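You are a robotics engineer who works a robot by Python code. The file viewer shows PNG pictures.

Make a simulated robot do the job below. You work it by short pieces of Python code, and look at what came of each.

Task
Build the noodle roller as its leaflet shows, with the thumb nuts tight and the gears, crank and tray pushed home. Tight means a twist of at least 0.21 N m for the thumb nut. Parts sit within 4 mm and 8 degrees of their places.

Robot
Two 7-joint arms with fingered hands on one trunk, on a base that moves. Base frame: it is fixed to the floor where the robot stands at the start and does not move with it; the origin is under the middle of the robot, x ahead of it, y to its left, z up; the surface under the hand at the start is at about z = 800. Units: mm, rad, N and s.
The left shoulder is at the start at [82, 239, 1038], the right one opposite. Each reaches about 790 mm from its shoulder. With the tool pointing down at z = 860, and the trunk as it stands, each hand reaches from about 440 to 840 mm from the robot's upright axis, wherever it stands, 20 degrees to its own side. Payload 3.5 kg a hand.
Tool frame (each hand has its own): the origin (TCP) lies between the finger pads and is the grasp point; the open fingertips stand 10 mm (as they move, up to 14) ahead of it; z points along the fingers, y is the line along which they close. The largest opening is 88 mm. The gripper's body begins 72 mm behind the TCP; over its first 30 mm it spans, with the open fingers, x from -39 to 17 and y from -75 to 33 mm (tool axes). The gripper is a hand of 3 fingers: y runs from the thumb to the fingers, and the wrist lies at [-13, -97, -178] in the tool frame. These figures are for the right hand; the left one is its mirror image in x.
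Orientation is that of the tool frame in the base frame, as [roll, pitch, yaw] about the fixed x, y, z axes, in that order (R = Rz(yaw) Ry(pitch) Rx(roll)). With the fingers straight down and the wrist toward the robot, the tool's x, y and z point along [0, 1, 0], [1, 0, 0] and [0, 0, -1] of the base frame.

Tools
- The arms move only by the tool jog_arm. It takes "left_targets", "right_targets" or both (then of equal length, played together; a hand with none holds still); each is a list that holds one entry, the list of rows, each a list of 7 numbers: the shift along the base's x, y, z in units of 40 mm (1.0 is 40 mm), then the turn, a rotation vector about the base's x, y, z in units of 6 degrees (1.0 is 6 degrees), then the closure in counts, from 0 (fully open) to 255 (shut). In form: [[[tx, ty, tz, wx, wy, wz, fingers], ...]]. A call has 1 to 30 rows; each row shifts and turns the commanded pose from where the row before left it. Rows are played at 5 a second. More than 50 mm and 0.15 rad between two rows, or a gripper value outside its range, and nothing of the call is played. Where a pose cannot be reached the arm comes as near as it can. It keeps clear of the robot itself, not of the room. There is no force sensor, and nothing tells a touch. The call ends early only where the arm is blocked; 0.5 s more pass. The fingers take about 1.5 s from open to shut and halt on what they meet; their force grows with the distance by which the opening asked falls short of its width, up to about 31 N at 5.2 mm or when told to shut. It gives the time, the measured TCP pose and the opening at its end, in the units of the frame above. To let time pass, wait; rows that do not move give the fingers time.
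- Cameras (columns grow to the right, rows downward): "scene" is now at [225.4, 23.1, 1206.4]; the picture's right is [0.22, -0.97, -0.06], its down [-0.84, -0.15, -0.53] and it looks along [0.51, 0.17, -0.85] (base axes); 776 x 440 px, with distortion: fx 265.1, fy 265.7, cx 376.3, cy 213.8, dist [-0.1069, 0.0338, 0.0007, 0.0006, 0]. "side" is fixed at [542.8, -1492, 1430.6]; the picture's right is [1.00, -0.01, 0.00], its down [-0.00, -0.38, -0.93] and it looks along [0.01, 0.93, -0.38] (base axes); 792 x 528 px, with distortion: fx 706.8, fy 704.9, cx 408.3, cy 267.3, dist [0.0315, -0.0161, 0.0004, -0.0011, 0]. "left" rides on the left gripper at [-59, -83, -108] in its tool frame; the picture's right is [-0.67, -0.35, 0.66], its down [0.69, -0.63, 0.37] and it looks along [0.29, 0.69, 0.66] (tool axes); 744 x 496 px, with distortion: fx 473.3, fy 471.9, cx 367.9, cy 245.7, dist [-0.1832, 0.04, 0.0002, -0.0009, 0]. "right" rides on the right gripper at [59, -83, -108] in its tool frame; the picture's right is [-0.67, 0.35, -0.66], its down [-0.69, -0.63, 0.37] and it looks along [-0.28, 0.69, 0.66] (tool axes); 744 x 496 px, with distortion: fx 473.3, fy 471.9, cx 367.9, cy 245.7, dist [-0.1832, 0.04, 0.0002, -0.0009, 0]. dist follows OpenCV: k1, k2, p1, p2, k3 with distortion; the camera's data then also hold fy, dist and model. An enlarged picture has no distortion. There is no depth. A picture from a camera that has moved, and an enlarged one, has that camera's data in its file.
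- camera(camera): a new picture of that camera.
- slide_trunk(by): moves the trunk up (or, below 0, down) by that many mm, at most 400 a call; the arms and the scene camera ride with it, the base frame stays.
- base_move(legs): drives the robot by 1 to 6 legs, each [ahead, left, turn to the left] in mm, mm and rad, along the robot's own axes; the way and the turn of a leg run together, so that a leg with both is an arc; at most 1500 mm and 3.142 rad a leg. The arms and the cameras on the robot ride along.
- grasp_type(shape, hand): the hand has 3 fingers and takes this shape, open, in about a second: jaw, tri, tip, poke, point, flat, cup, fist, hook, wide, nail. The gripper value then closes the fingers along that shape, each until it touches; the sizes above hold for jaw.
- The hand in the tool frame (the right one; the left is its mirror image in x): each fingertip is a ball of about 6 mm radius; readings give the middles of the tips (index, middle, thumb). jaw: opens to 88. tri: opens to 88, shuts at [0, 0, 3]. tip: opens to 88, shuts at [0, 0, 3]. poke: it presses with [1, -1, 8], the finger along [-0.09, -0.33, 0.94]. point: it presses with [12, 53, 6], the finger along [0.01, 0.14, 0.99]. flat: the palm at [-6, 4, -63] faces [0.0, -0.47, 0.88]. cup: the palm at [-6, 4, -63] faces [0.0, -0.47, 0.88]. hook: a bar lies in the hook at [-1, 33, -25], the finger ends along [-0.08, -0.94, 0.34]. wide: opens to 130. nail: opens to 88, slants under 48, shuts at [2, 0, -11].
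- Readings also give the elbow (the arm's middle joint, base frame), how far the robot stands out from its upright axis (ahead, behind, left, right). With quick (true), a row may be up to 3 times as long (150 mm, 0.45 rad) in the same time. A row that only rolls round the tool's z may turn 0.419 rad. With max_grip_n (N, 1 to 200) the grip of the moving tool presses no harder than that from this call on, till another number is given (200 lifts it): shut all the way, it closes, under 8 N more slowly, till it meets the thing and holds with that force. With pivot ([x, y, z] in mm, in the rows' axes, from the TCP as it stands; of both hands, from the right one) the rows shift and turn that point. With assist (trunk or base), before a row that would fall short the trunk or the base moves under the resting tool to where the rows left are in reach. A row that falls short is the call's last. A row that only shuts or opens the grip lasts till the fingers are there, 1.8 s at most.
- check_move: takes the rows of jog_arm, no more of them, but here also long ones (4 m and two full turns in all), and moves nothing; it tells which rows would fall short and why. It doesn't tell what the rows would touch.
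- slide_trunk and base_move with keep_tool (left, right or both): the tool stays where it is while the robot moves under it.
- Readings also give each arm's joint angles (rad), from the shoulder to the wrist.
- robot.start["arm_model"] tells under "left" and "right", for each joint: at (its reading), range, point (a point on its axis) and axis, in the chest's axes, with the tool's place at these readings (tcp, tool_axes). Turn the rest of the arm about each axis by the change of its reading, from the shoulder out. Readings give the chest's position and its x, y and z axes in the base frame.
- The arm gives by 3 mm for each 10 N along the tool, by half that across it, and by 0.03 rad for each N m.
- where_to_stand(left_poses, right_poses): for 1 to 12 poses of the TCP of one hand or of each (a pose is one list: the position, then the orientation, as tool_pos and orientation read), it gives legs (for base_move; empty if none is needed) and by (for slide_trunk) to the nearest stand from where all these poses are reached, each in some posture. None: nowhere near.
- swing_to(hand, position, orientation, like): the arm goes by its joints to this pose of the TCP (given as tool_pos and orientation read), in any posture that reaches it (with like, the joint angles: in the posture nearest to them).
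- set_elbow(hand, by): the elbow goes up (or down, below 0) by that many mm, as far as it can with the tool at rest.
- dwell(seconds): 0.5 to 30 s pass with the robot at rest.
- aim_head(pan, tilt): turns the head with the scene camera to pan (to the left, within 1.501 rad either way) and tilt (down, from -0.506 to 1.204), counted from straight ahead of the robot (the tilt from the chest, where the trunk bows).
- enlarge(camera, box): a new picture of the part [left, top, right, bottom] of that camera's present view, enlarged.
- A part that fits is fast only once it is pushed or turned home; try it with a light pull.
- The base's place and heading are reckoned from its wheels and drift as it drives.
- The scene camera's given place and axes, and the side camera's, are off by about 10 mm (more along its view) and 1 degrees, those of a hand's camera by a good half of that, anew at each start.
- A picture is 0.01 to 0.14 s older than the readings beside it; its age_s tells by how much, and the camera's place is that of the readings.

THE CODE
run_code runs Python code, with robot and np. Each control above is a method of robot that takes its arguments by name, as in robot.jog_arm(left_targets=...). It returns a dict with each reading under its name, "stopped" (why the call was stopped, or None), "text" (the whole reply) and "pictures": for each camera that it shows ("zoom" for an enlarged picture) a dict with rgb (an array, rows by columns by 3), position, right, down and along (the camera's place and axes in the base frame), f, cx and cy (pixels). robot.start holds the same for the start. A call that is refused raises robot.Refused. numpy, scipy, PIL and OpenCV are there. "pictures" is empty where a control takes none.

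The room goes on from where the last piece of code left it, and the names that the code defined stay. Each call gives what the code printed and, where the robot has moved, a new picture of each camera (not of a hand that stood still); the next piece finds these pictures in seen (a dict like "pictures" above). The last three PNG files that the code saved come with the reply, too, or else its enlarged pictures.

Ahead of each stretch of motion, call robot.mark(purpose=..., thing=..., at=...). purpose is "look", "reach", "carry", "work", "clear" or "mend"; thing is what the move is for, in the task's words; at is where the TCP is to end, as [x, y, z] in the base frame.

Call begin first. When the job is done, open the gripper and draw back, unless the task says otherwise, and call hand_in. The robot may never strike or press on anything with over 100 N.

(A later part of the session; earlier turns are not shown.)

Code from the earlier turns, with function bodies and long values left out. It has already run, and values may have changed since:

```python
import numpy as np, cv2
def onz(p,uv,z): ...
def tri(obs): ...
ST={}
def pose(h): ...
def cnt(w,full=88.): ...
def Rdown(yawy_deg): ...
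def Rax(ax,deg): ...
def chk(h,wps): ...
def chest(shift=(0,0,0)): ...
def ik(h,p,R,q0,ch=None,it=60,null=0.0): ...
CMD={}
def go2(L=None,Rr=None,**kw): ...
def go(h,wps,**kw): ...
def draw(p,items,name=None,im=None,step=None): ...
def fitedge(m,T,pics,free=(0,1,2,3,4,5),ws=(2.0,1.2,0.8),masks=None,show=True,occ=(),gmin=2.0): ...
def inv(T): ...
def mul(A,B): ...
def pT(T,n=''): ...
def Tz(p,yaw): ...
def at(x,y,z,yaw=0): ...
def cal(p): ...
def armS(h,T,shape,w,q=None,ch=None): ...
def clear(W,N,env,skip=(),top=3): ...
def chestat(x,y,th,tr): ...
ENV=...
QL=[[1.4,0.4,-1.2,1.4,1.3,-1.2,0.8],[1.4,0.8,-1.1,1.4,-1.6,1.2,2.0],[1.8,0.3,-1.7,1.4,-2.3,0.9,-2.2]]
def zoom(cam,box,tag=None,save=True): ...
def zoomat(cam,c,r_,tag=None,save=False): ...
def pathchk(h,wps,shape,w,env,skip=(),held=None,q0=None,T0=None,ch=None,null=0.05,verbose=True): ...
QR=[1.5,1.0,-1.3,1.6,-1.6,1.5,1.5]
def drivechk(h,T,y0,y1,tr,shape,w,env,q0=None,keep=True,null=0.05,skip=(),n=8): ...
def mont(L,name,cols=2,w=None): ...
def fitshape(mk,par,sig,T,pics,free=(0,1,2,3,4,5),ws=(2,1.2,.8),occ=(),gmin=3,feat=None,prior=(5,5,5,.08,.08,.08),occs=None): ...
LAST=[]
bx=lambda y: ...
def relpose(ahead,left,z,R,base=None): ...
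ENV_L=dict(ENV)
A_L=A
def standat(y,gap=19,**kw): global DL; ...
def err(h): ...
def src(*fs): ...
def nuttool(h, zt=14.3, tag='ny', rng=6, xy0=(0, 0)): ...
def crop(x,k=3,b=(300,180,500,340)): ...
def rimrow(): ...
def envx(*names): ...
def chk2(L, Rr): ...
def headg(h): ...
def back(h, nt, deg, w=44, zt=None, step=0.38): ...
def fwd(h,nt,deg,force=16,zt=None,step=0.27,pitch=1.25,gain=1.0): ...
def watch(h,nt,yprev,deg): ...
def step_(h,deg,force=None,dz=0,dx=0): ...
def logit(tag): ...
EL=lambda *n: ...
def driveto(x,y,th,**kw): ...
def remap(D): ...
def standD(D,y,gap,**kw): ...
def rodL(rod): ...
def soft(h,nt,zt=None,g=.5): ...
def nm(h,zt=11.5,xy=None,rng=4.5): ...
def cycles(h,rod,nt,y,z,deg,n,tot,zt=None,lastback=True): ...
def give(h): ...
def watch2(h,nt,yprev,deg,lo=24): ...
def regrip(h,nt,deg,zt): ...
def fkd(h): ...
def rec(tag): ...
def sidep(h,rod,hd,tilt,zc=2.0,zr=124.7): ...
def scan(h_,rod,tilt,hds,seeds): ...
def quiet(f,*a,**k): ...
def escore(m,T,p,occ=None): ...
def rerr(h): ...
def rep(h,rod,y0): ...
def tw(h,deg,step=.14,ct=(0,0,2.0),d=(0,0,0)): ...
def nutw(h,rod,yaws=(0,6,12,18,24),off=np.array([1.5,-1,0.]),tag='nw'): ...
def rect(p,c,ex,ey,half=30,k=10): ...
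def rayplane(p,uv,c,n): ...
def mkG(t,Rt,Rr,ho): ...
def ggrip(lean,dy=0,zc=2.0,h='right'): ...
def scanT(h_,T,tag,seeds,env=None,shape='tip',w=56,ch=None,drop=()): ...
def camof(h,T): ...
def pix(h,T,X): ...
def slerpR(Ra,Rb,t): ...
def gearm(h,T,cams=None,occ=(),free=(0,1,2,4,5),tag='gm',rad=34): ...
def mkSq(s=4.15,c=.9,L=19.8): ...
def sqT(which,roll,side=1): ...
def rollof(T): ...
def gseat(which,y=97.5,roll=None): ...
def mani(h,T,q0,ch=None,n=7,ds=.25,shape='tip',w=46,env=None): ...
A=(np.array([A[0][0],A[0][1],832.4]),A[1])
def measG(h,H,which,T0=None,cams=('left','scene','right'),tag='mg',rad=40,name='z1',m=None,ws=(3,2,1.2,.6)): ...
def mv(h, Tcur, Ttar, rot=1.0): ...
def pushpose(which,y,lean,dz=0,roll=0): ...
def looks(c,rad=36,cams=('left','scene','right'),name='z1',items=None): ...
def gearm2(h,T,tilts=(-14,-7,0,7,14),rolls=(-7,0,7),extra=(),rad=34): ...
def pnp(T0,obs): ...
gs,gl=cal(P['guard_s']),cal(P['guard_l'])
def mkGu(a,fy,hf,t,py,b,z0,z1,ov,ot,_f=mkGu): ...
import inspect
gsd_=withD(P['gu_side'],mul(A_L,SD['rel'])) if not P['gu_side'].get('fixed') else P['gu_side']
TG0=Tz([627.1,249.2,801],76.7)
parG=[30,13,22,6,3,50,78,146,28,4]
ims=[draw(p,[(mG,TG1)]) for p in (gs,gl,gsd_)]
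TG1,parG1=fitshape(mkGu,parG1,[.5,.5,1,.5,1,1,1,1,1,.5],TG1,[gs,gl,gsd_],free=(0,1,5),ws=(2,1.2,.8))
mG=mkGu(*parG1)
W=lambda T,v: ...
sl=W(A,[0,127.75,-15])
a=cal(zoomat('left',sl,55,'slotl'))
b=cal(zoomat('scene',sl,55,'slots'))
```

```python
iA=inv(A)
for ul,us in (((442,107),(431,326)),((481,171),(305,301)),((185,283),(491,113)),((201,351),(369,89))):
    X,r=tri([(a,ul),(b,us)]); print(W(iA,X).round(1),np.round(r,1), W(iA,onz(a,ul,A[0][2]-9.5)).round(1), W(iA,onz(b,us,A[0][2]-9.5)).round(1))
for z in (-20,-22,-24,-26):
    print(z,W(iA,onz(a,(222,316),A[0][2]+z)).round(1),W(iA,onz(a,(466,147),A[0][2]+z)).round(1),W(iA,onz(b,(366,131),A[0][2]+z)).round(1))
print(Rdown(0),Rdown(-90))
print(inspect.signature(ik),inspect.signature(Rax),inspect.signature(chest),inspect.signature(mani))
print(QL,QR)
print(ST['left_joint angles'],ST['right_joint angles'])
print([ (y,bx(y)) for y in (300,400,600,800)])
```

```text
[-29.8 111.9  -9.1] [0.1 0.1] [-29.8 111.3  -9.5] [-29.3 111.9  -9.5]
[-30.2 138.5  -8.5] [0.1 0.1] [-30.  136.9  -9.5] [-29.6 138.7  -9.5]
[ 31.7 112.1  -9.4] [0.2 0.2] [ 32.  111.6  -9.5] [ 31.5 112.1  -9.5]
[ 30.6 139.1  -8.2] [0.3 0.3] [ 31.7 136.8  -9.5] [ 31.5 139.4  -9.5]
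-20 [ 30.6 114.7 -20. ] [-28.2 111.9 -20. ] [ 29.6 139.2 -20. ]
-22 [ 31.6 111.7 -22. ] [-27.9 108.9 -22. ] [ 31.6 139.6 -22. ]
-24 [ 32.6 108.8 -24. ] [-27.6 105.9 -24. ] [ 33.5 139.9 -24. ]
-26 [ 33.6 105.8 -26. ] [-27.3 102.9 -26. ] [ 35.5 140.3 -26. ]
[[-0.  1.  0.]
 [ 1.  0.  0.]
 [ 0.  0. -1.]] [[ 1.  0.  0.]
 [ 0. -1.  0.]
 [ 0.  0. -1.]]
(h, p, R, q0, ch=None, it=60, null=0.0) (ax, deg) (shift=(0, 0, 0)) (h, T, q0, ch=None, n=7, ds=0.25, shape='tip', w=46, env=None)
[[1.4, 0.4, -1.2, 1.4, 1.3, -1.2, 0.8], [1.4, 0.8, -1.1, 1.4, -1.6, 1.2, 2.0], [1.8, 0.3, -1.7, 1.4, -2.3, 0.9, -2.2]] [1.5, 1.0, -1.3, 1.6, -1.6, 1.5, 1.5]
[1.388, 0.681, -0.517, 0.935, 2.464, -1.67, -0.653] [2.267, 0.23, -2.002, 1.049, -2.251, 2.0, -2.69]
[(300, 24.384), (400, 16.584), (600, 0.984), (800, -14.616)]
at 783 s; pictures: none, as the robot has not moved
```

```python
def HG(lam,x=0,side=0):
    l=np.radians(lam); yt=np.array([0,-np.cos(l),np.sin(l)]); zt=np.array([0,-np.sin(l),-np.cos(l)]); R=np.c_[np.cross(yt,zt),yt,zt]
    R=Rax([0,1,0],side)@R
    mid=np.array([x,-18,141.4-21.75*np.tan(l)]); return mid-5.5*R[:,2],R
GS=Tz([0.8,125.5,-22],0)
TGp=mul(A_L,GS)
envL=EL('guard')
print(list(envL))
for lam in (0,12):
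    print('lam',lam)
    Tp=mul(TG1,HG(lam,0)); Tq=mul(TGp,HG(lam,0))
    for y in (250,350,450): scanT('left',Tp,'L pick y%d'%y,QL[:2]+[ST['left_joint angles']],envL,'jaw',50,chestat(bx(y),y,0.08,16))
    for y in (700,800,876): scanT('left',Tq,'L place y%d'%y,QL[:1]+[ST['left_joint angles']],envL,'jaw',50,chestat(bx(y),y,0.08,16))
    for y in (600,700,780): scanT('right',Tp,'R pick y%d'%y,[QR,ST['right_joint angles']],envL,'jaw',50,chestat(bx(y),y,0.08,16))
    for y in (876,950): scanT('right',Tq,'R place y%d'%y,[QR,ST['right_joint angles']],envL,'jaw',50,chestat(bx(y),y,0.08,16))
```

```text
['wall', 'sill', 'gears', 'posts', 'spindle', 'leaflet', 'tray', 'cradle', 'mleaf', 'redcap', 'tube', 'mspin', 'stone1', 'stone2', 'drawer', 'plate', 'mbase', 'hopper', 'crank']
lam 0
L pick y250 m0.92 [ 1.8  0.5 -1.1  1.4  1.5 -1.6  1.5] el [ 420.  529. 1075.] leaflet:cam:44 posts:upper:56 spindle:upper:107 | X | m0.93 [ 1.8  0.5 -1.1  1.4  1.5 -1.6  1.5] el [ 419.  530. 1080.] leaflet:cam:44 posts:upper:58 spindle:upper:109
L pick y350 m0.59 [ 1.9  0.2 -1.1  1.   1.5 -1.6  1.4] el [ 407.  522. 1079.] leaflet:cam:44 posts:upper:59 spindle:upper:94 | X | m0.59 [ 1.9  0.2 -1.1  1.   1.5 -1.6  1.4] el [ 407.  523. 1082.] leaflet:cam:44 posts:upper:61 spindle:upper:95
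L pick y450 X | X | X
L place y700 m0.27 [ 1.5  0.9 -0.7  1.2  2.6 -2.  -0.4] el [ 340. 1101. 1039.] tray:upper:178 wall:wrist:190 sill:ring:202 | m0.29 [ 1.5  0.9 -0.7  1.2  2.6 -2.1 -0.3] el [ 341. 1098. 1033.] tray:upper:174 wall:wrist:190 sill:ring:202
L place y800 m0.44 [ 1.6  0.6 -0.7  1.2  2.4 -1.9 -0.3] el [ 362. 1137. 1034.] wall:wrist:190 sill:ring:202 tray:upper:205 | m0.46 [ 1.6  0.6 -0.7  1.2  2.4 -2.  -0.3] el [ 363. 1133. 1028.] wall:wrist:190 tray:upper:202 sill:ring:202
L place y876 m0.57 [ 1.7  0.4 -0.7  1.1  2.3 -1.9 -0.3] el [ 371. 1149. 1035.] wall:wrist:190 sill:ring:202 tray:itip:207 | m0.59 [ 1.6  0.4 -0.7  1.1  2.3 -1.9 -0.2] el [ 370. 1147. 1031.] wall:wrist:190 sill:ring:202 tray:itip:207
R pick y600 X | m0.48 [ 2.   1.6 -1.7  1.7 -2.1  1.2 -2.5] el [ 288.  134. 1155.] leaflet:forearm:28 posts:upper:119 mbase:mtip:124
R pick y700 m0.02 [ 0.9  1.2 -0.1  1.4 -2.7  1.8  3. ] el [ 290.  227. 1001.] leaflet:forearm:-24 posts:upper:5 mbase:mtip:124 | m0.16 [ 1.9  1.6 -1.7  1.4 -1.9  1.1 -2.8] el [ 263.  220. 1146.] leaflet:forearm:25 posts:upper:120 mbase:mtip:124
R pick y780 X | X
R place y876 m0.39 [ 2.3  0.2 -2.2  0.7 -1.9  2.5 -1.6] el [ 358.  793. 1167.] spindle:upper:140 posts:upper:146 wall:cam:162 | m0.39 [ 2.3  0.2 -2.2  0.7 -1.9  2.5 -1.6] el [ 358.  792. 1166.] spindle:upper:140 posts:upper:145 wall:cam:162
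R place y950 m0.46 [ 2.3  0.4 -2.1  1.1 -1.9  2.3 -1.4] el [ 366.  792. 1201.] spindle:upper:161 wall:cam:162 posts:upper:186 | m0.47 [ 2.3  0.4 -2.1  1.1 -1.9  2.3 -1.4] el [ 367.  791. 1200.] spindle:upper:161 wall:cam:162 posts:upper:186
lam 12
L pick y250 m0.90 [ 1.7  0.6 -1.1  1.6  1.2 -1.6  1.6] el [ 416.  551. 1046.] leaflet:cable:15 posts:upper:38 spindle:upper:80 | X | m0.90 [ 1.6  0.5 -1.   1.6  1.2 -1.6  1.5] el [ 415.  548. 1032.] leaflet:cable:15 posts:upper:27 spindle:upper:71
L pick y350 m0.65 [ 1.8  0.3 -1.1  1.3  1.2 -1.6  1.6] el [ 412.  551. 1053.] leaflet:cable:15 posts:upper:43 spindle:upper:76 | X | m0.63 [ 1.8  0.2 -1.   1.3  1.1 -1.6  1.5] el [ 411.  548. 1039.] leaflet:cable:15 posts:upper:33 spindle:upper:67
L pick y450 m0.26 [ 2.  -0.1 -1.1  0.6  1.2 -1.3  1.4] el [ 359.  526. 1077.] leaflet:cable:15 posts:upper:61 spindle:upper:91 | X | m0.24 [ 2.  -0.2 -1.1  0.6  1.1 -1.3  1.3] el [ 359.  525. 1071.] leaflet:cable:15 posts:upper:57 spindle:upper:88
L place y700 m0.22 [ 1.4  0.8 -0.5  1.2  2.6 -2.1 -0.4] el [ 335. 1100. 1003.] tray:upper:160 wall:wrist:181 sill:ring:209 | m0.24 [ 1.4  0.8 -0.5  1.2  2.6 -2.1 -0.4] el [ 336. 1097.  998.] tray:upper:156 wall:wrist:181 sill:ring:209
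L place y800 m0.42 [ 1.5  0.6 -0.5  1.2  2.4 -1.9 -0.4] el [ 354. 1143.  998.] wall:wrist:181 tray:upper:192 sill:ring:209 | m0.44 [ 1.4  0.6 -0.5  1.2  2.4 -2.  -0.3] el [ 355. 1138.  991.] wall:wrist:181 tray:upper:187 sill:ring:209
L place y876 m0.56 [ 1.5  0.4 -0.6  1.1  2.3 -1.9 -0.3] el [ 364. 1163. 1001.] wall:wrist:181 tray:itip:208 sill:ring:209 | m0.59 [ 1.5  0.4 -0.5  1.1  2.3 -1.9 -0.3] el [ 363. 1158.  996.] wall:wrist:181 tray:upper:207 sill:ring:209
R pick y600 X | m0.44 [ 1.9  1.6 -1.7  1.8 -2.4  1.1 -2.2] el [ 269.  119. 1147.] leaflet:forearm:1 posts:upper:120 mbase:mtip:125
R pick y700 X | m0.52 [ 1.8  1.7 -1.7  1.6 -2.1  0.8 -2.5] el [ 235.  205. 1142.] leaflet:forearm:-1 posts:upper:125 mbase:mtip:125
R pick y780 m0.03 [ 0.7  1.3  0.1  1.3 -2.6  1.4  3. ] el [248. 288. 987.] leaflet:forearm:-32 posts:forearm:-5 mbase:mtip:125 | m0.14 [ 1.7  1.7 -1.7  1.4 -1.8  0.7 -2.9] el [ 229.  284. 1136.] leaflet:forearm:-2 posts:forearm:116 mbase:mtip:125
R place y876 X | X
R place y950 m0.26 [ 2.3  0.2 -2.3  0.9 -1.9  2.5 -1.6] el [ 358.  844. 1179.] wall:cam:156 spindle:upper:162 posts:upper:191 | m0.27 [ 2.3  0.2 -2.3  0.9 -2.   2.5 -1.6] el [ 358.  844. 1179.] wall:cam:156 spindle:upper:162 posts:upper:191
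at 783 s; pictures: none, as the robot has not moved
```

```python
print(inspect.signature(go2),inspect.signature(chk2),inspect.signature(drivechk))
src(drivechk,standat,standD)
ey=A[1][:,1]; ex_=A[1][:,0]
pR,RR=CMD['right']; pL,RL=CMD['left']; th=np.degrees(ST['robot x, y, heading'][2]); print(th,headg('right'),headg('left'))
TR1=relpose(520,-260,1112,Rdown(th)); TL1=relpose(590,60,1030,Rdown(th-17))
wR=[dict(p=pR+ey*22,v=12),dict(p=pR+ey*26+[0,0,60],v=30,g=0),dict(p=pR+ey*0+[-10,0,115],R=slerpR(RR,TR1[1],.2),v=40),dict(p=TR1[0],R=TR1[1],v=45)]
wL=[dict(p=pL+[0,10,20],v=8),dict(p=pL+[0,20,100],R=slerpR(RL,TL1[1],.3),v=16,g=cnt(60)),dict(p=TL1[0],R=TL1[1],v=20)]
print('R'); qR_,_=pathchk('right',wR,'tip',15,ENV)
print('L'); qL_,_=pathchk('left',wL,'jaw',42,ENV)
print(chk2(L=wL,Rr=wR)['text'])
```

```text
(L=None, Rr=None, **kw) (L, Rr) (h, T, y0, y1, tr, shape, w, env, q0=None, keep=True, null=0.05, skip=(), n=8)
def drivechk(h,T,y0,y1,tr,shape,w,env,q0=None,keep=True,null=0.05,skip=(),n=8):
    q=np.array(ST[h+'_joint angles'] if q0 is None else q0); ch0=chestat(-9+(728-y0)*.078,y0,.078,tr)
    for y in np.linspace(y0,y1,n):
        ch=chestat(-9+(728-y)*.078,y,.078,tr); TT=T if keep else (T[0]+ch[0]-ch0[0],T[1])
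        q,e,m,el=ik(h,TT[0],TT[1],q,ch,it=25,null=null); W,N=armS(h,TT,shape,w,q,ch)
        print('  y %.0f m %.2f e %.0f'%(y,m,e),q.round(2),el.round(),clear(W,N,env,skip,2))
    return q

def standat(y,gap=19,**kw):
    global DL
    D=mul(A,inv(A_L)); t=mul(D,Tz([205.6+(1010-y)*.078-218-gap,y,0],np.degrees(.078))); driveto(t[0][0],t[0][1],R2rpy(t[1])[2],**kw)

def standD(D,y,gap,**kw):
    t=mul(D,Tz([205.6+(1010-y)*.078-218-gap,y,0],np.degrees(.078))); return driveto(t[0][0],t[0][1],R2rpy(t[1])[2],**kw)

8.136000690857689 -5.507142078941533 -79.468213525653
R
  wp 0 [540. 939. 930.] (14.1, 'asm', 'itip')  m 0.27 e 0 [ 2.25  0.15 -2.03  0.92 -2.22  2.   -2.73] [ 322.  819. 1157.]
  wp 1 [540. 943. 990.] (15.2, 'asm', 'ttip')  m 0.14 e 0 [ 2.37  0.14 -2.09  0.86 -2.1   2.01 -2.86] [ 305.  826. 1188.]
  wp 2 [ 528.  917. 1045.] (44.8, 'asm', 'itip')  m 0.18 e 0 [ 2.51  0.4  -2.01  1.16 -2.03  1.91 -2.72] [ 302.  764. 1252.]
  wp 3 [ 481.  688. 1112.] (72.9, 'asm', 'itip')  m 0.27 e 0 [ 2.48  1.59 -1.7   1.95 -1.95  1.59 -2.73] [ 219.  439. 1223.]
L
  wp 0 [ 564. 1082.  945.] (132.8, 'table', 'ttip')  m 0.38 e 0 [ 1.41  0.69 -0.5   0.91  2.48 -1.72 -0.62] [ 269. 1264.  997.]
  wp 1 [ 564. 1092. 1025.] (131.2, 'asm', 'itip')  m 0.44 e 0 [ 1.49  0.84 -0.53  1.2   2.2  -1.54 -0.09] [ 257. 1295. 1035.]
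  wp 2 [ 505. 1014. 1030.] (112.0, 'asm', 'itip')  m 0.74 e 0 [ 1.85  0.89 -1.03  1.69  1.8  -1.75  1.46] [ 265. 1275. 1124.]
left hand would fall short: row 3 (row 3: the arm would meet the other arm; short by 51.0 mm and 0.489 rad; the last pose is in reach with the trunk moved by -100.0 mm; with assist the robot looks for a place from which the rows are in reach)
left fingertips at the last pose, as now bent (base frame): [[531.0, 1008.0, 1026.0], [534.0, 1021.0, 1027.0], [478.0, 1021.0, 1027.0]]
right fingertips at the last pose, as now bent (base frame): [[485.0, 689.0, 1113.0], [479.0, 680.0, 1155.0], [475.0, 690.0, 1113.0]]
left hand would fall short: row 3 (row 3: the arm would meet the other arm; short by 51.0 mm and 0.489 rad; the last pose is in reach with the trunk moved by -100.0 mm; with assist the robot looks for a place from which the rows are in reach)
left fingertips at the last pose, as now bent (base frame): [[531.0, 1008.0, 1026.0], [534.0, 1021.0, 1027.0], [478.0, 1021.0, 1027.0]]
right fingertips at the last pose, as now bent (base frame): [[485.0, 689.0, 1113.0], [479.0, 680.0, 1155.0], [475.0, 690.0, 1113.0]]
at 783 s; pictures: scene, side
```

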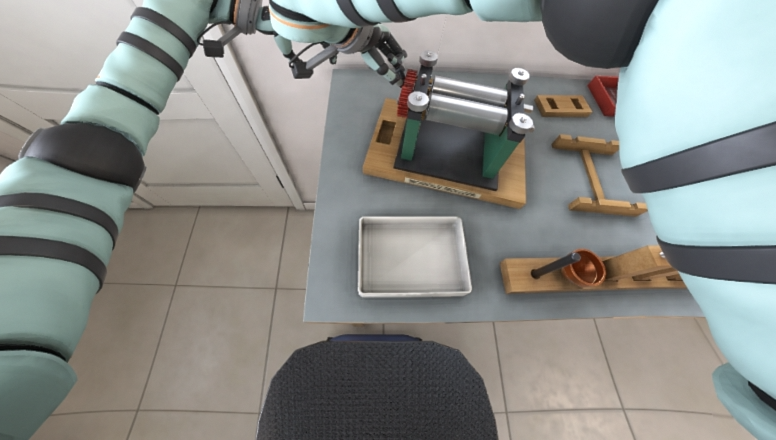

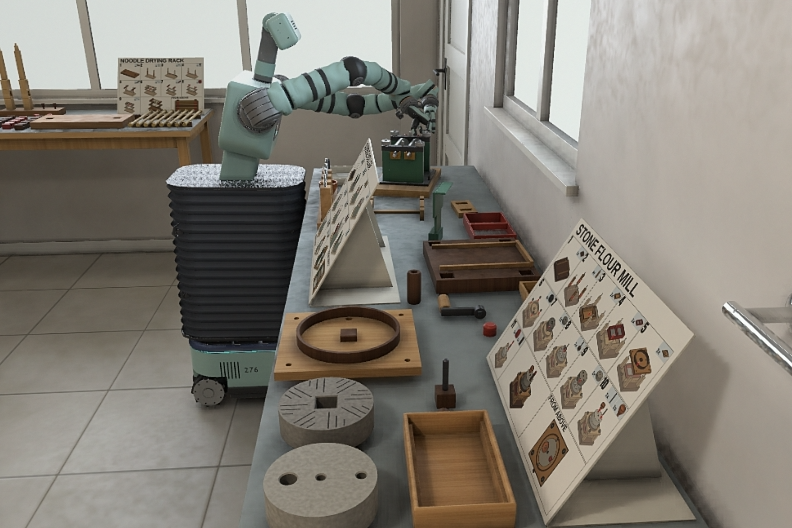

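```python
wR=[dict(p=pR+ey*18,v=10),dict(p=pR+ey*14+[0,0,55],v=28),dict(p=pR+ey*-15+[-10,0,115],R=slerpR(RR,TR1[1],.25),v=40)]
wR2=[dict(p=TR1[0],R=TR1[1],v=40,g=0)]
print('R'); qR_,_=pathchk('right',wR+wR2,'tip',15,ENV)
print(chk('right',wR+wR2)['text'][:400])
```

```text
R
  wp 0 [539. 935. 930.] (10.1, 'asm', 'itip')  m 0.28 e 0 [ 2.25  0.17 -2.03  0.95 -2.22  1.99 -2.72] [ 324.  815. 1159.]
  wp 1 [539. 931. 985.] (9.1, 'asm', 'itip')  m 0.20 e 0 [ 2.37  0.2  -2.08  0.95 -2.12  2.   -2.8 ] [ 311.  812. 1195.]
  wp 2 [ 526.  902. 1045.] (34.5, 'asm', 'itip')  m 0.24 e 0 [ 2.51  0.49 -1.98  1.27 -2.04  1.88 -2.67] [ 305.  739. 1259.]
  wp 3 [ 481.  688. 1112.] (71.5, 'asm', 'itip')  m 0.27 e 0 [ 2.48  1.59 -1.69  1.95 -1.95  1.59 -2.73] [ 219.  438. 1222.]
right 5 rows: every row is in reach
right fingertips at the last pose, as now bent (base frame): [[485.0, 683.0, 1111.0], [479.0, 673.0, 1153.0], [474.0, 684.0, 1111.0]]
every row is in reach
right fingertips at the last pose, as now bent (base frame): [[485.0, 683.0, 1111.0], [479.0, 673.0, 1153.0], [474.0, 684.0, 1111.0]]
at 783 s; pictures: scene, side
```

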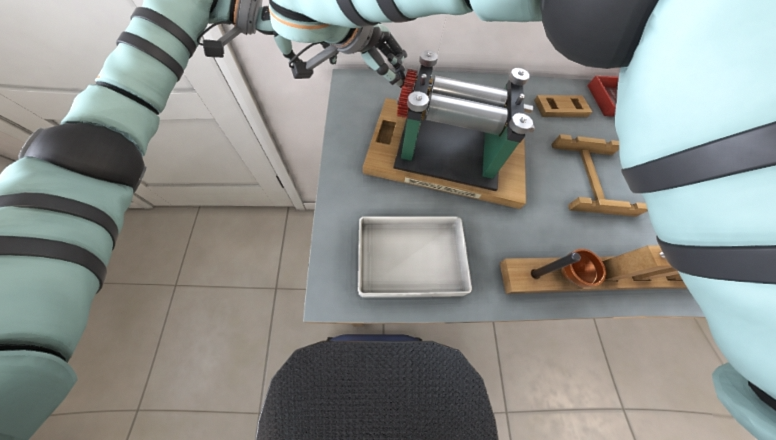

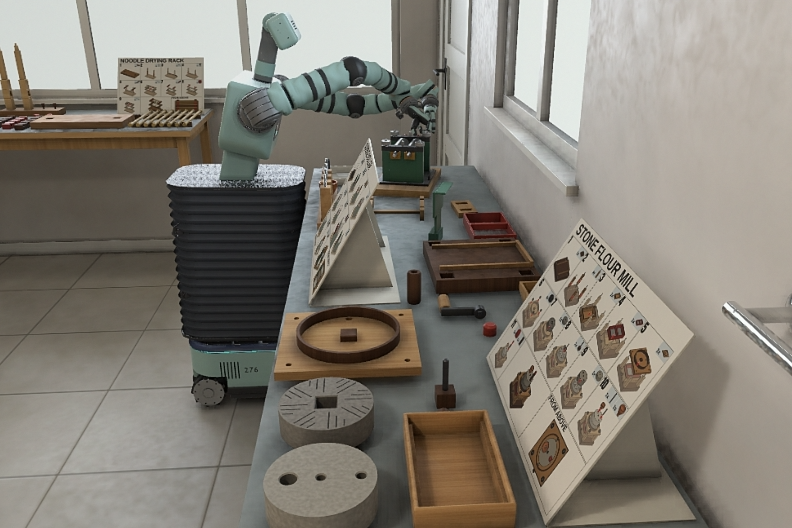

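```python
TR1=relpose(500,-390,1120,Rdown(th-10))
wR2=[dict(p=TR1[0],R=TR1[1],v=45,g=0)]
qR_,_=pathchk('right',wR+wR2,'tip',15,ENV)
print(chk('right',wR+wR2)['text'][:60])
robot.mark(purpose='clear',thing='gears',at=TR1[0].tolist())
r=go('right',wR)
print(r.get('stopped') if isinstance(r,dict) else r)
wL=[dict(p=pL+[0,15,90],R=slerpR(RL,TL1[1],.3),v=30,g=cnt(58)),dict(p=TL1[0],R=TL1[1],v=20)]
pathchk('left',wL,'jaw',42,ENV)
print(chk2(L=wL,Rr=wR2)['text'][:500])
```

```text
wp 0 [539. 935. 930.] (10.1, 'asm', 'itip')  m 0.28 e 0 [ 2.25  0.17 -2.03  0.95 -2.22  1.99 -2.72] [ 324.  815. 1159.]
  wp 1 [539. 931. 985.] (9.1, 'asm', 'itip')  m 0.20 e 0 [ 2.37  0.2  -2.08  0.95 -2.12  2.   -2.8 ] [ 311.  812. 1195.]
  wp 2 [ 526.  902. 1045.] (34.5, 'asm', 'itip')  m 0.24 e 0 [ 2.51  0.49 -1.98  1.27 -2.04  1.88 -2.67] [ 305.  739. 1259.]
  wp 3 [ 480.  556. 1120.] (70.7, 'asm', 'itip')  m 0.02 e 0 [ 2.45  1.85 -1.66  1.87 -2.05  1.73 -2.98] [ 167.  394. 1184.]
right 6 rows: every row is in reach
right fingertips at the last pose, as now bent (base frame): [[484.0, 551.0, 1119.0], [476.0, 542.0, 1161.0], [474.0, 554.0, 1119.0]]
every row is in reach
right fingertips at the last pose, as 
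right p [ 526.1  901.9 1046.8] y [ 0.998 -0.031 -0.053] z [-0.062 -0.522 -0.851] w 12.0 q [ 2.44  0.5  -1.86  1.26 -2.21  2.   -2.73] elb [ 312.  730. 1248.]
t 785.0 base [-70.4, 871.3, 0.142] chest [-18.1, 877.6, 1059.8]
   right meas-cmd [-0.2 -0.3  2.1] [-0.12 -0.15  0.14]
None
  wp 0 [ 564. 1086. 1015.] (120.2, 'asm', 'itip')  m 0.44 e 0 [ 1.47  0.83 -0.53  1.19  2.2  -1.52 -0.12] [ 254. 1289. 1031.]
  wp 1 [ 505. 1014. 1030.] (112.1, 'asm', 'itip')  m 0.75 e 0 [ 1.83  0.9  -1.02  1.69  1.79 -1.74  1.43] [ 261. 1272. 1124.]
every row is in reach
left fingertips at the last pose, as now bent (base frame): [[531.0, 1008.0, 1026.0], [534.0, 1021.0, 1027.0], [478.0, 1021.0, 1027.0]]
right fingertips at the last pose, as now bent (base frame): [[493.0, 555.0, 1117.0], [477.0, 549.0, 1161.0], [466.0, 556.0, 1118.0]]
every row is in reach
left fingertips at the last pose, as now bent (base frame): [[531.0, 1008.0, 1026.0], [534.0, 1021.0, 1027.0], [478.0, 1021.0, 1027.0]]
right fingertips at the last pose, as now bent (base frame): [[493.0, 555.0, 1117.0], [477.0, 549.0, 1161.0], [466.0, 556.0, 1118.0]]
at 785 s; pictures: scene, right, side
```

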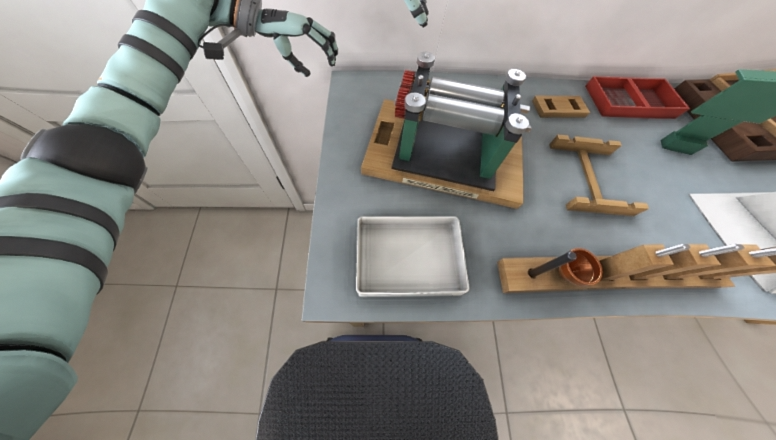

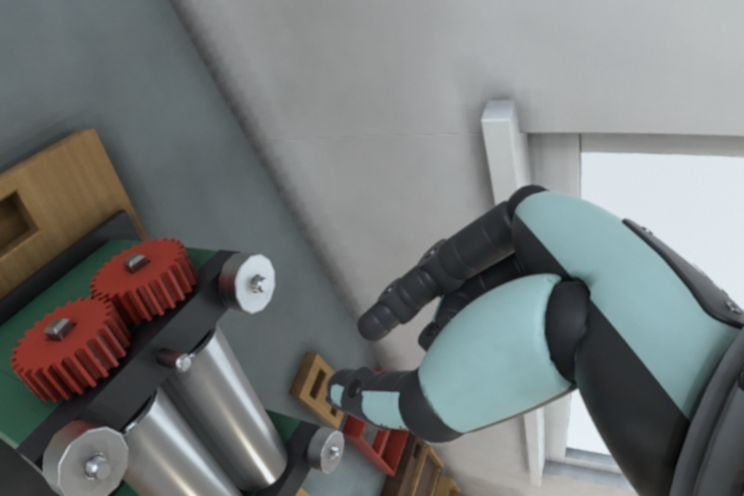

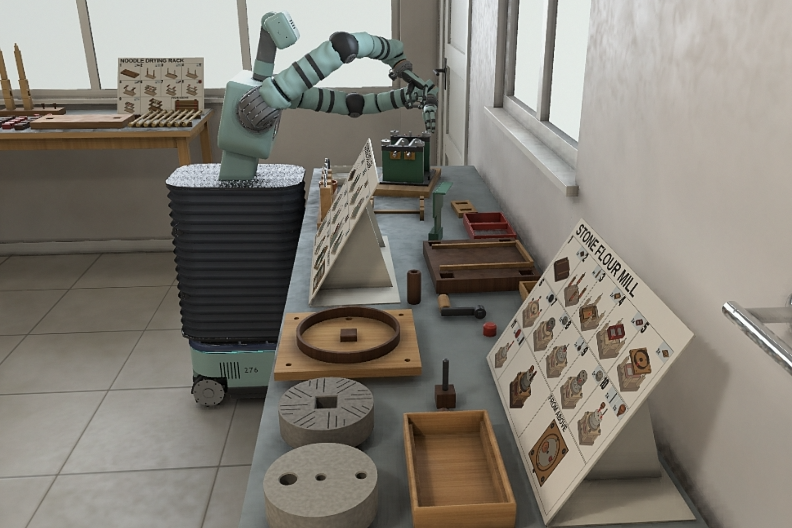

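```python
TR1=relpose(500,-380,1120,Rdown(th+8))
wR2=[dict(p=TR1[0],R=TR1[1],v=45,g=0)]
qR_,_=pathchk('right',wR2,'tip',15,ENV)
t_=chk2(L=wL,Rr=wR2)['text']; print(t_[:40])
qL_,_=pathchk('left',wL,'jaw',42,ENV,verbose=False)
D_=mul(A,inv(A_L)); iD=inv(D_)
print('L'); drivechk('left',mul(iD,TL1),876,350,16,'jaw',58,ENV_L,q0=qL_,keep=False)
print('R'); drivechk('right',mul(iD,TR1),876,350,16,'tip',88,ENV_L,q0=qR_,keep=False)
```

```text
wp 0 [ 478.  566. 1120.] (70.6, 'asm', 'itip')  m 0.02 e 56 [ 2.6   1.84 -1.85  1.81 -1.81  1.57 -2.98] [ 163.  389. 1187.]
right hand would fall short: row 1, 2 (row 1: joint 7 at its end (1 is at the shoulder); short by 57.0 mm and 0.105 rad; another posture of the arm reaches the last pose; with assist the robot looks for a place from which the rows are in reach)
left fingertips at the last pose, as now bent (base frame): [[531.0, 1008.0, 1026.0], [534.0, 1021.0, 1027.0], [478.0, 1021.0, 1027.0]]
right fingertips at the last pose, as now bent (base frame): [[491.0, 569.0, 1117.0], [478.0, 558.0, 1161.0], [465.0, 561.0, 1118.0]]
right hand would fall short: row 1, 2 (r
L
  y 876 m 0.80 e 0 [ 1.85  0.93 -1.03  1.71  1.81 -1.75  1.45] [ 331. 1260. 1125.] [(127.0, 'asm', 'itip'), (207.3, 'wall', 'middle')]
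  y 801 m 0.80 e 0 [ 1.86  0.93 -1.04  1.71  1.81 -1.73  1.45] [ 336. 1185. 1127.] [(69.0, 'asm', 'itip'), (189.7, 'sill', 'middle')]
  y 726 m 0.80 e 0 [ 1.87  0.93 -1.05  1.71  1.81 -1.73  1.45] [ 341. 1110. 1129.] [(56.0, 'asm', 'mtip'), (172.4, 'sill', 'middle')]
  y 651 m 0.80 e 0 [ 1.87  0.94 -1.06  1.71  1.82 -1.72  1.44] [ 346. 1035. 1130.] [(70.0, 'asm', 'itip'), (172.3, 'sill', 'middle')]
  y 575 m 0.80 e 0 [ 1.88  0.94 -1.07  1.71  1.82 -1.71  1.44] [ 352.  960. 1132.] [(62.8, 'asm', 'mtip'), (172.2, 'sill', 'middle')]
  y 500 m 0.80 e 0 [ 1.88  0.94 -1.08  1.71  1.82 -1.7   1.44] [ 357.  885. 1133.] [(103.0, 'asm', 'ttip'), (157.0, 'spindle', 'upper')]
  y 425 m 0.80 e 0 [ 1.89  0.94 -1.09  1.71  1.82 -1.69  1.44] [ 363.  810. 1135.] [(127.2, 'spindle', 'upper'), (143.4, 'posts', 'upper')]
  y 350 m 0.80 e 0 [ 1.89  0.95 -1.09  1.71  1.82 -1.69  1.44] [ 368.  735. 1136.] [(104.4, 'posts', 'upper'), (120.0, 'spindle', 'upper')]
R
  y 876 m 0.02 e 57 [ 2.57  1.83 -1.79  1.8  -1.81  1.59 -2.98] [ 182.  382. 1184.] [(150.2, 'posts', 'upper'), (169.0, 'spindle', 'upper')]
  y 801 m 0.02 e 58 [ 2.54  1.83 -1.76  1.8  -1.82  1.59 -2.98] [ 189.  307. 1183.] [(141.9, 'posts', 'upper'), (168.5, 'spindle', 'upper')]
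  y 726 m 0.02 e 58 [ 2.52  1.83 -1.74  1.8  -1.82  1.6  -2.98] [ 195.  232. 1182.] [(104.8, 'leaflet', 'ttip'), (141.2, 'posts', 'upper')]
  y 651 m 0.02 e 58 [ 2.51  1.83 -1.73  1.8  -1.82  1.6  -2.98] [ 201.  156. 1182.] [(55.5, 'leaflet', 'ttip'), (141.0, 'posts', 'upper')]
  y 575 m 0.02 e 58 [ 2.5   1.83 -1.72  1.8  -1.82  1.6  -2.98] [ 207.   81. 1182.] [(53.1, 'leaflet', 'ttip'), (140.8, 'posts', 'upper')]
  y 500 m 0.02 e 58 [ 2.5   1.83 -1.72  1.8  -1.82  1.6  -2.98] [ 213.    6. 1182.] [(53.7, 'leaflet', 'ttip'), (140.7, 'posts', 'upper')]
  y 425 m 0.02 e 58 [ 2.49  1.83 -1.71  1.8  -1.82  1.6  -2.98] [ 219.  -69. 1182.] [(54.3, 'leaflet', 'ttip'), (150.9, 'posts', 'upper')]
  y 350 m 0.02 e 58 [ 2.49  1.83 -1.71  1.8  -1.82  1.6  -2.98] [ 224. -144. 1182.] [(55.0, 'leaflet', 'ttip'), (184.8, 'posts', 'upper')]
at 785 s; pictures: scene, side
```

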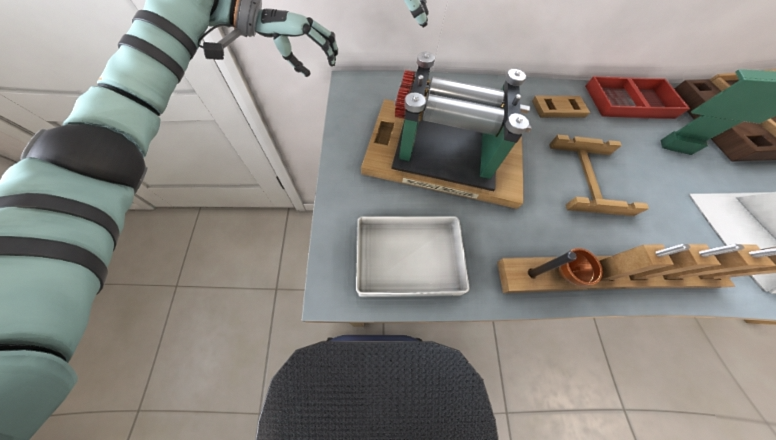

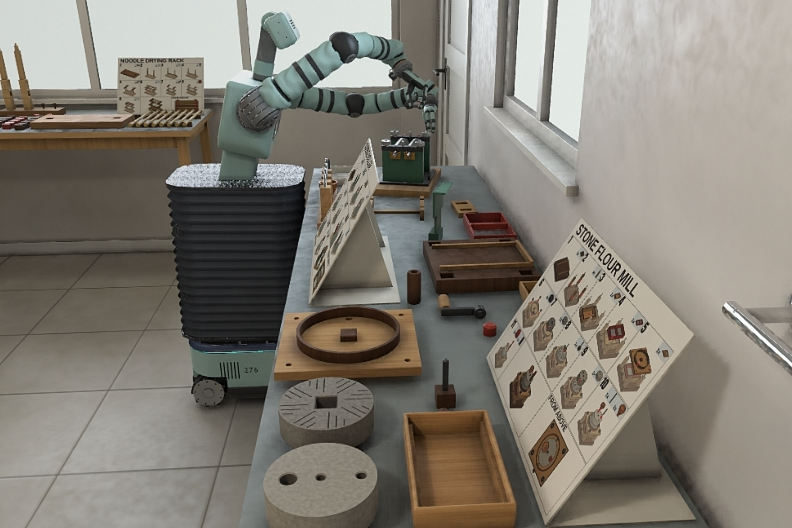

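```python
TR1=relpose(500,-380,1120,Rdown(th-35))
wR2=[dict(p=TR1[0],R=TR1[1],v=45,g=0)]
qR_,_=pathchk('right',wR2,'tip',15,ENV)
t_=quiet(chk2,L=wL,Rr=wR2)['text']; print(t_[:40])
if t_.startswith('every row'):
    robot.mark(purpose='reach',thing='guard',at=W(D_,[627,249,990]).tolist())
    go2(L=wL,Rr=wR2)
    if not LAST.get('stopped'):
        standat(355,gap=32)
        print(ST['robot x, y, heading'])
```

```text
wp 0 [ 478.  566. 1120.] (70.9, 'asm', 'itip')  m 0.31 e 0 [ 2.58  1.71 -1.82  1.9  -2.31  2.   -2.58] [ 188.  410. 1210.]
every row is in reach
left fingertips at
left p [ 505.7 1015.7 1029.1] y [ 0.987 -0.16  -0.005] z [-0.004  0.003 -1.   ] w 59.1 q [ 1.9   0.94 -1.1   1.7   1.82 -1.68  1.42] elb [ 254. 1275. 1140.]
right p [ 481.2  563.9 1120.9] y [ 0.892 -0.452  0.001] z [ 0.001 -0.    -1.   ] w 80.5 q [ 2.63  1.71 -1.85  1.89 -2.31  2.   -2.6 ] elb [ 187.  413. 1212.]
t 788.3 base [-70.4, 871.3, 0.142] chest [-16.4, 875.6, 1057.9]
   left meas-cmd [ 0.5  1.3 -0.9] [ 0.15  0.24 -0.35]
   right meas-cmd [ 2.9 -2.   0.9] [-0.02 -0.03  0.  ]
Traceback (most recent call last):
  File "code394", line 8, in <module>
    if not LAST.get('stopped'):
           ^^^^^^^^
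AttributeError: 'list' object has no attribute 'get'
at 788 s; pictures: scene, right, left, side
```

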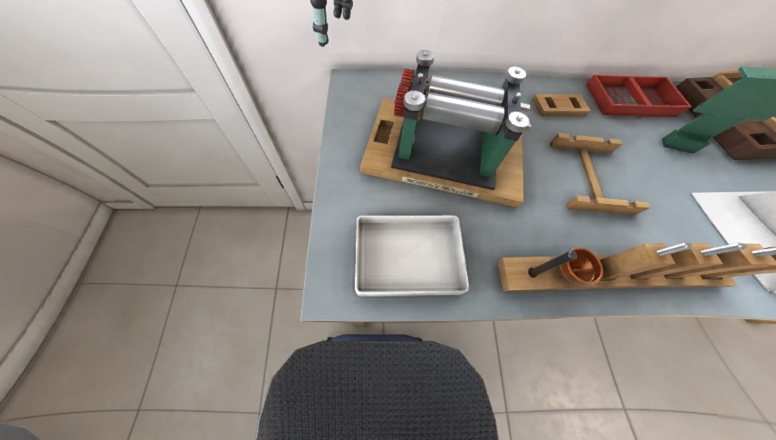

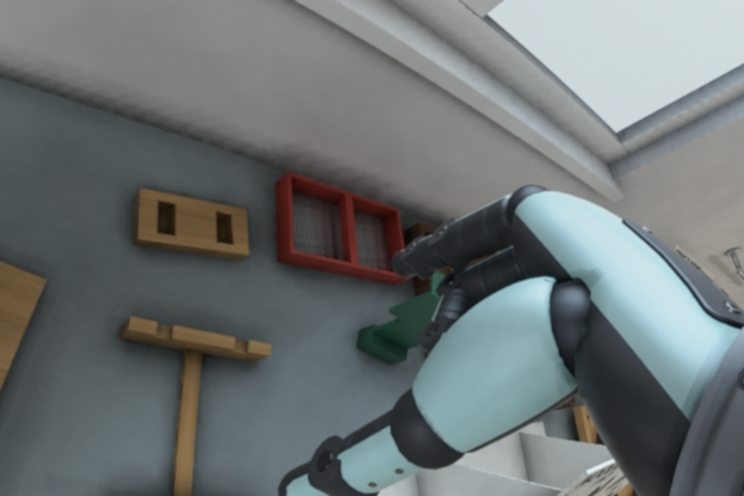

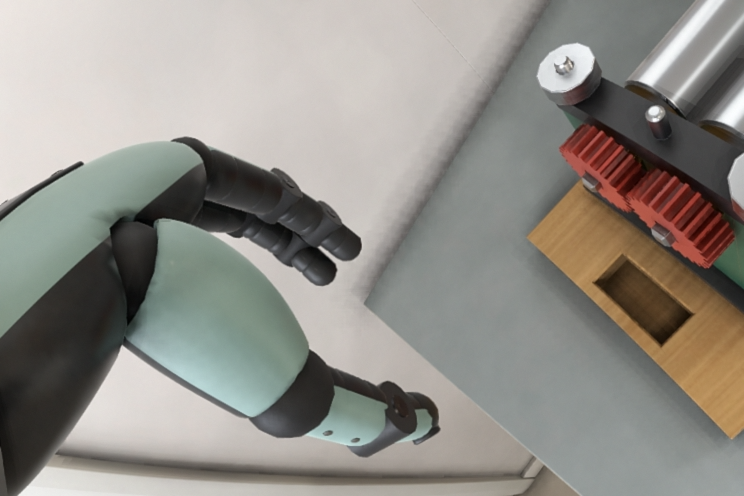

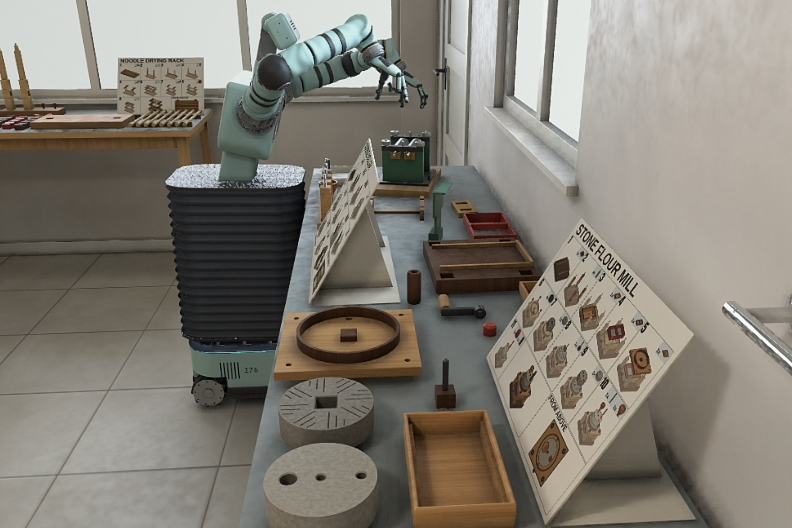

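```python
standat(352,gap=30)
print(ST['robot x, y, heading']); print(CMD['left'][0],pose('left')[0],CMD['right'][0],pose('right')[0])
TGc=mul(D_,TG1); pT(TGc)
c_=W(TGc,[0,-10,75])
a=cal(zoomat('scene',c_,120,'gus')); b=cal(zoomat('left',c_,120,'gul'))
mont([draw(p,[(mG,TGc)]) for p in (a,b)],'m1')
```

```text
left p [ 570.8  502.  1030. ] y [ 0.987 -0.158 -0.005] z [-0.004  0.003 -1.   ] w 59.1 q [ 1.9   0.93 -1.1   1.7   1.82 -1.68  1.42] elb [ 320.  759. 1139.]
right p [ 547.8   49.3 1121.8] y [ 0.893 -0.45   0.001] z [ 0.001 -0.    -1.   ] w 80.5 q [ 2.63  1.71 -1.85  1.89 -2.31  2.   -2.6 ] elb [ 250. -105. 1209.]
t 793.8 base [-8.5, 353.6, 0.151] chest [46.6, 360.7, 1058.5]
[-8.5, 353.6, 0.151]
[ 570.8  502.  1030. ] [ 570.8  502.  1030. ] [ 547.8   49.3 1121.8] [ 547.8   49.3 1121.8]
 [616.6 281.6 800.9] rpy deg [ 0.   0.  80.1]
at 794 s; pictures: scene, right, left, side, m1.png
```

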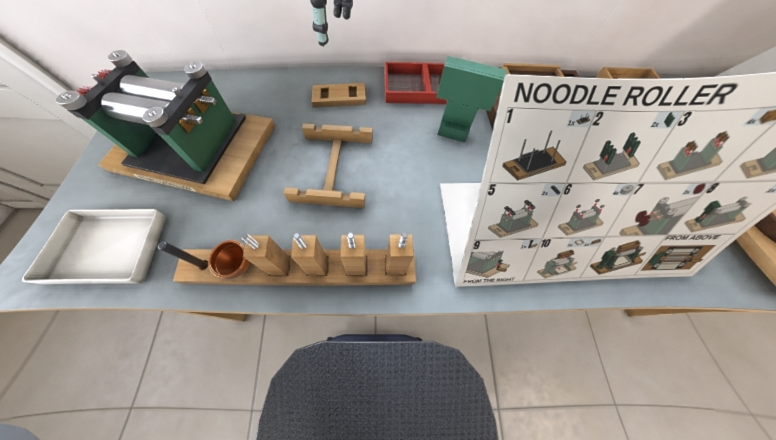

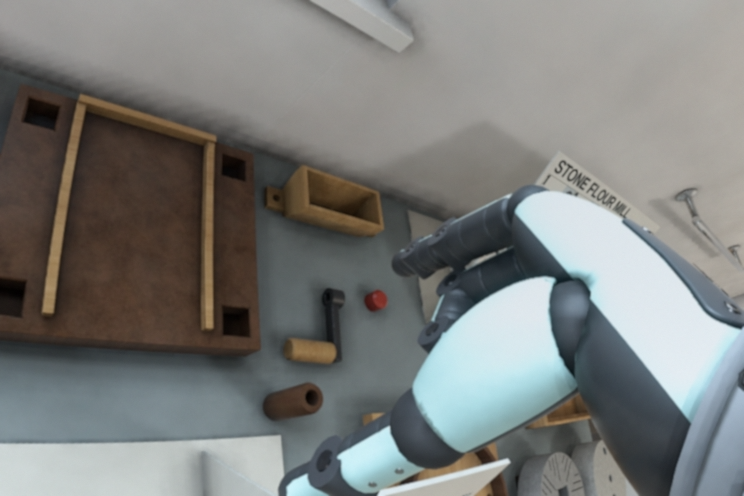

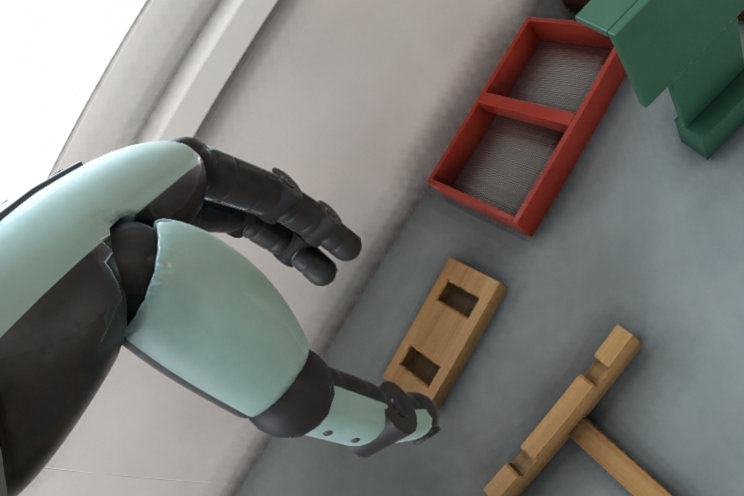

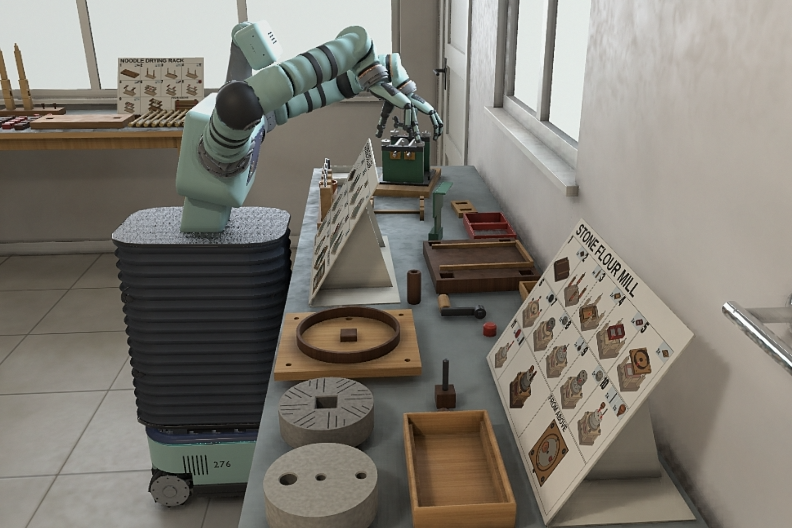

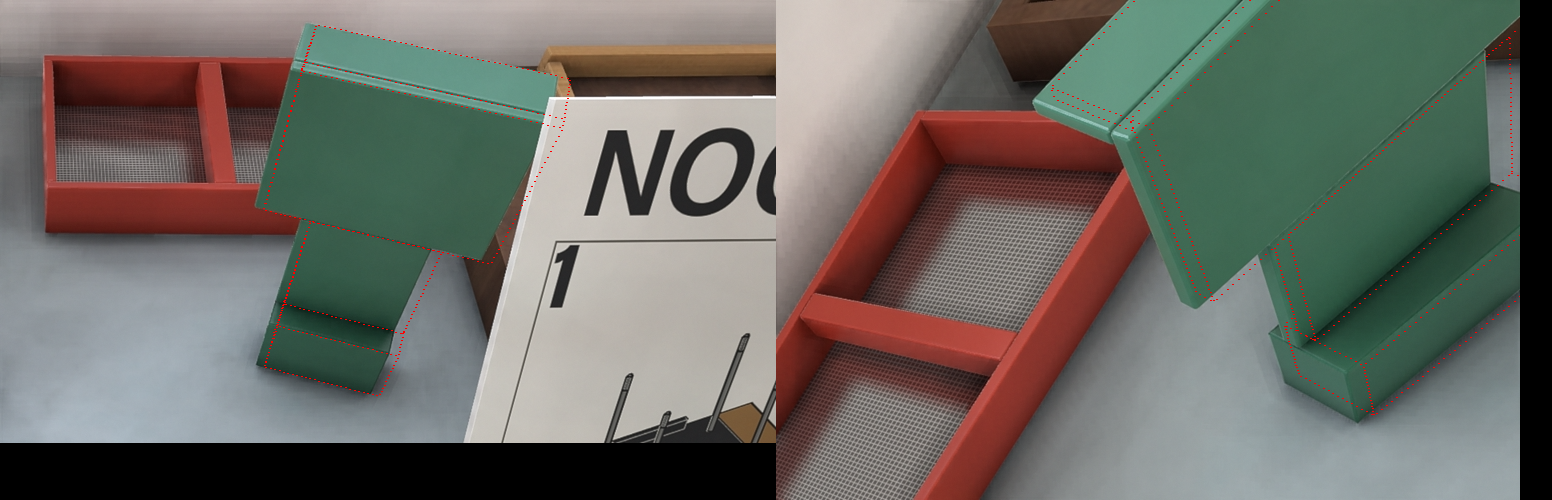

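```python
T0=(TGc[0]+TGc[1][:,0]*5,TGc[1])
TGc2=fitedge(mG,T0,[a,b],free=(0,1,5),ws=(3,2,1.2,.7),show=False); print(type(TGc2)); 
TGc2=TGc2 if len(TGc2)==2 and np.shape(TGc2[1])==(3,3) else TGc2[0]
pT(TGc2)
for p in (a,b):
    T_=quiet(fitedge,mG,TGc2,[p],free=(0,1,5),ws=(1.5,.7),show=False); pT(T_)
z1=zoom('right',[260,270,400,375],'ck2_right',False); z2=zoom('right',[255,150,395,250],'hp2_right',False)
z3=zoom('scene',[455,232,545,290],'lf9',False); z4=zoom('scene',[630,225,730,285],'lfab',False)
z5=zoom('scene',[525,232,650,290],'lf10',False); z6=zoom('scene',[160,80,240,140],'sqR',False)
mont([z1,z2,z3,z4,z5,z6],'m2')
mont([draw(p,[(mG,TGc2)]) for p in (a,b)],'m1')
```

```text
<class 'tuple'>
 [619.1 285.7 800.9] rpy deg [ 0.   0.  80.4]
 [618.6 285.9 800.9] rpy deg [ 0.   0.  80.4]
 [619.2 285.2 800.9] rpy deg [ 0.   0.  80.6]
at 796 s; pictures: m2.png, m1.png
```

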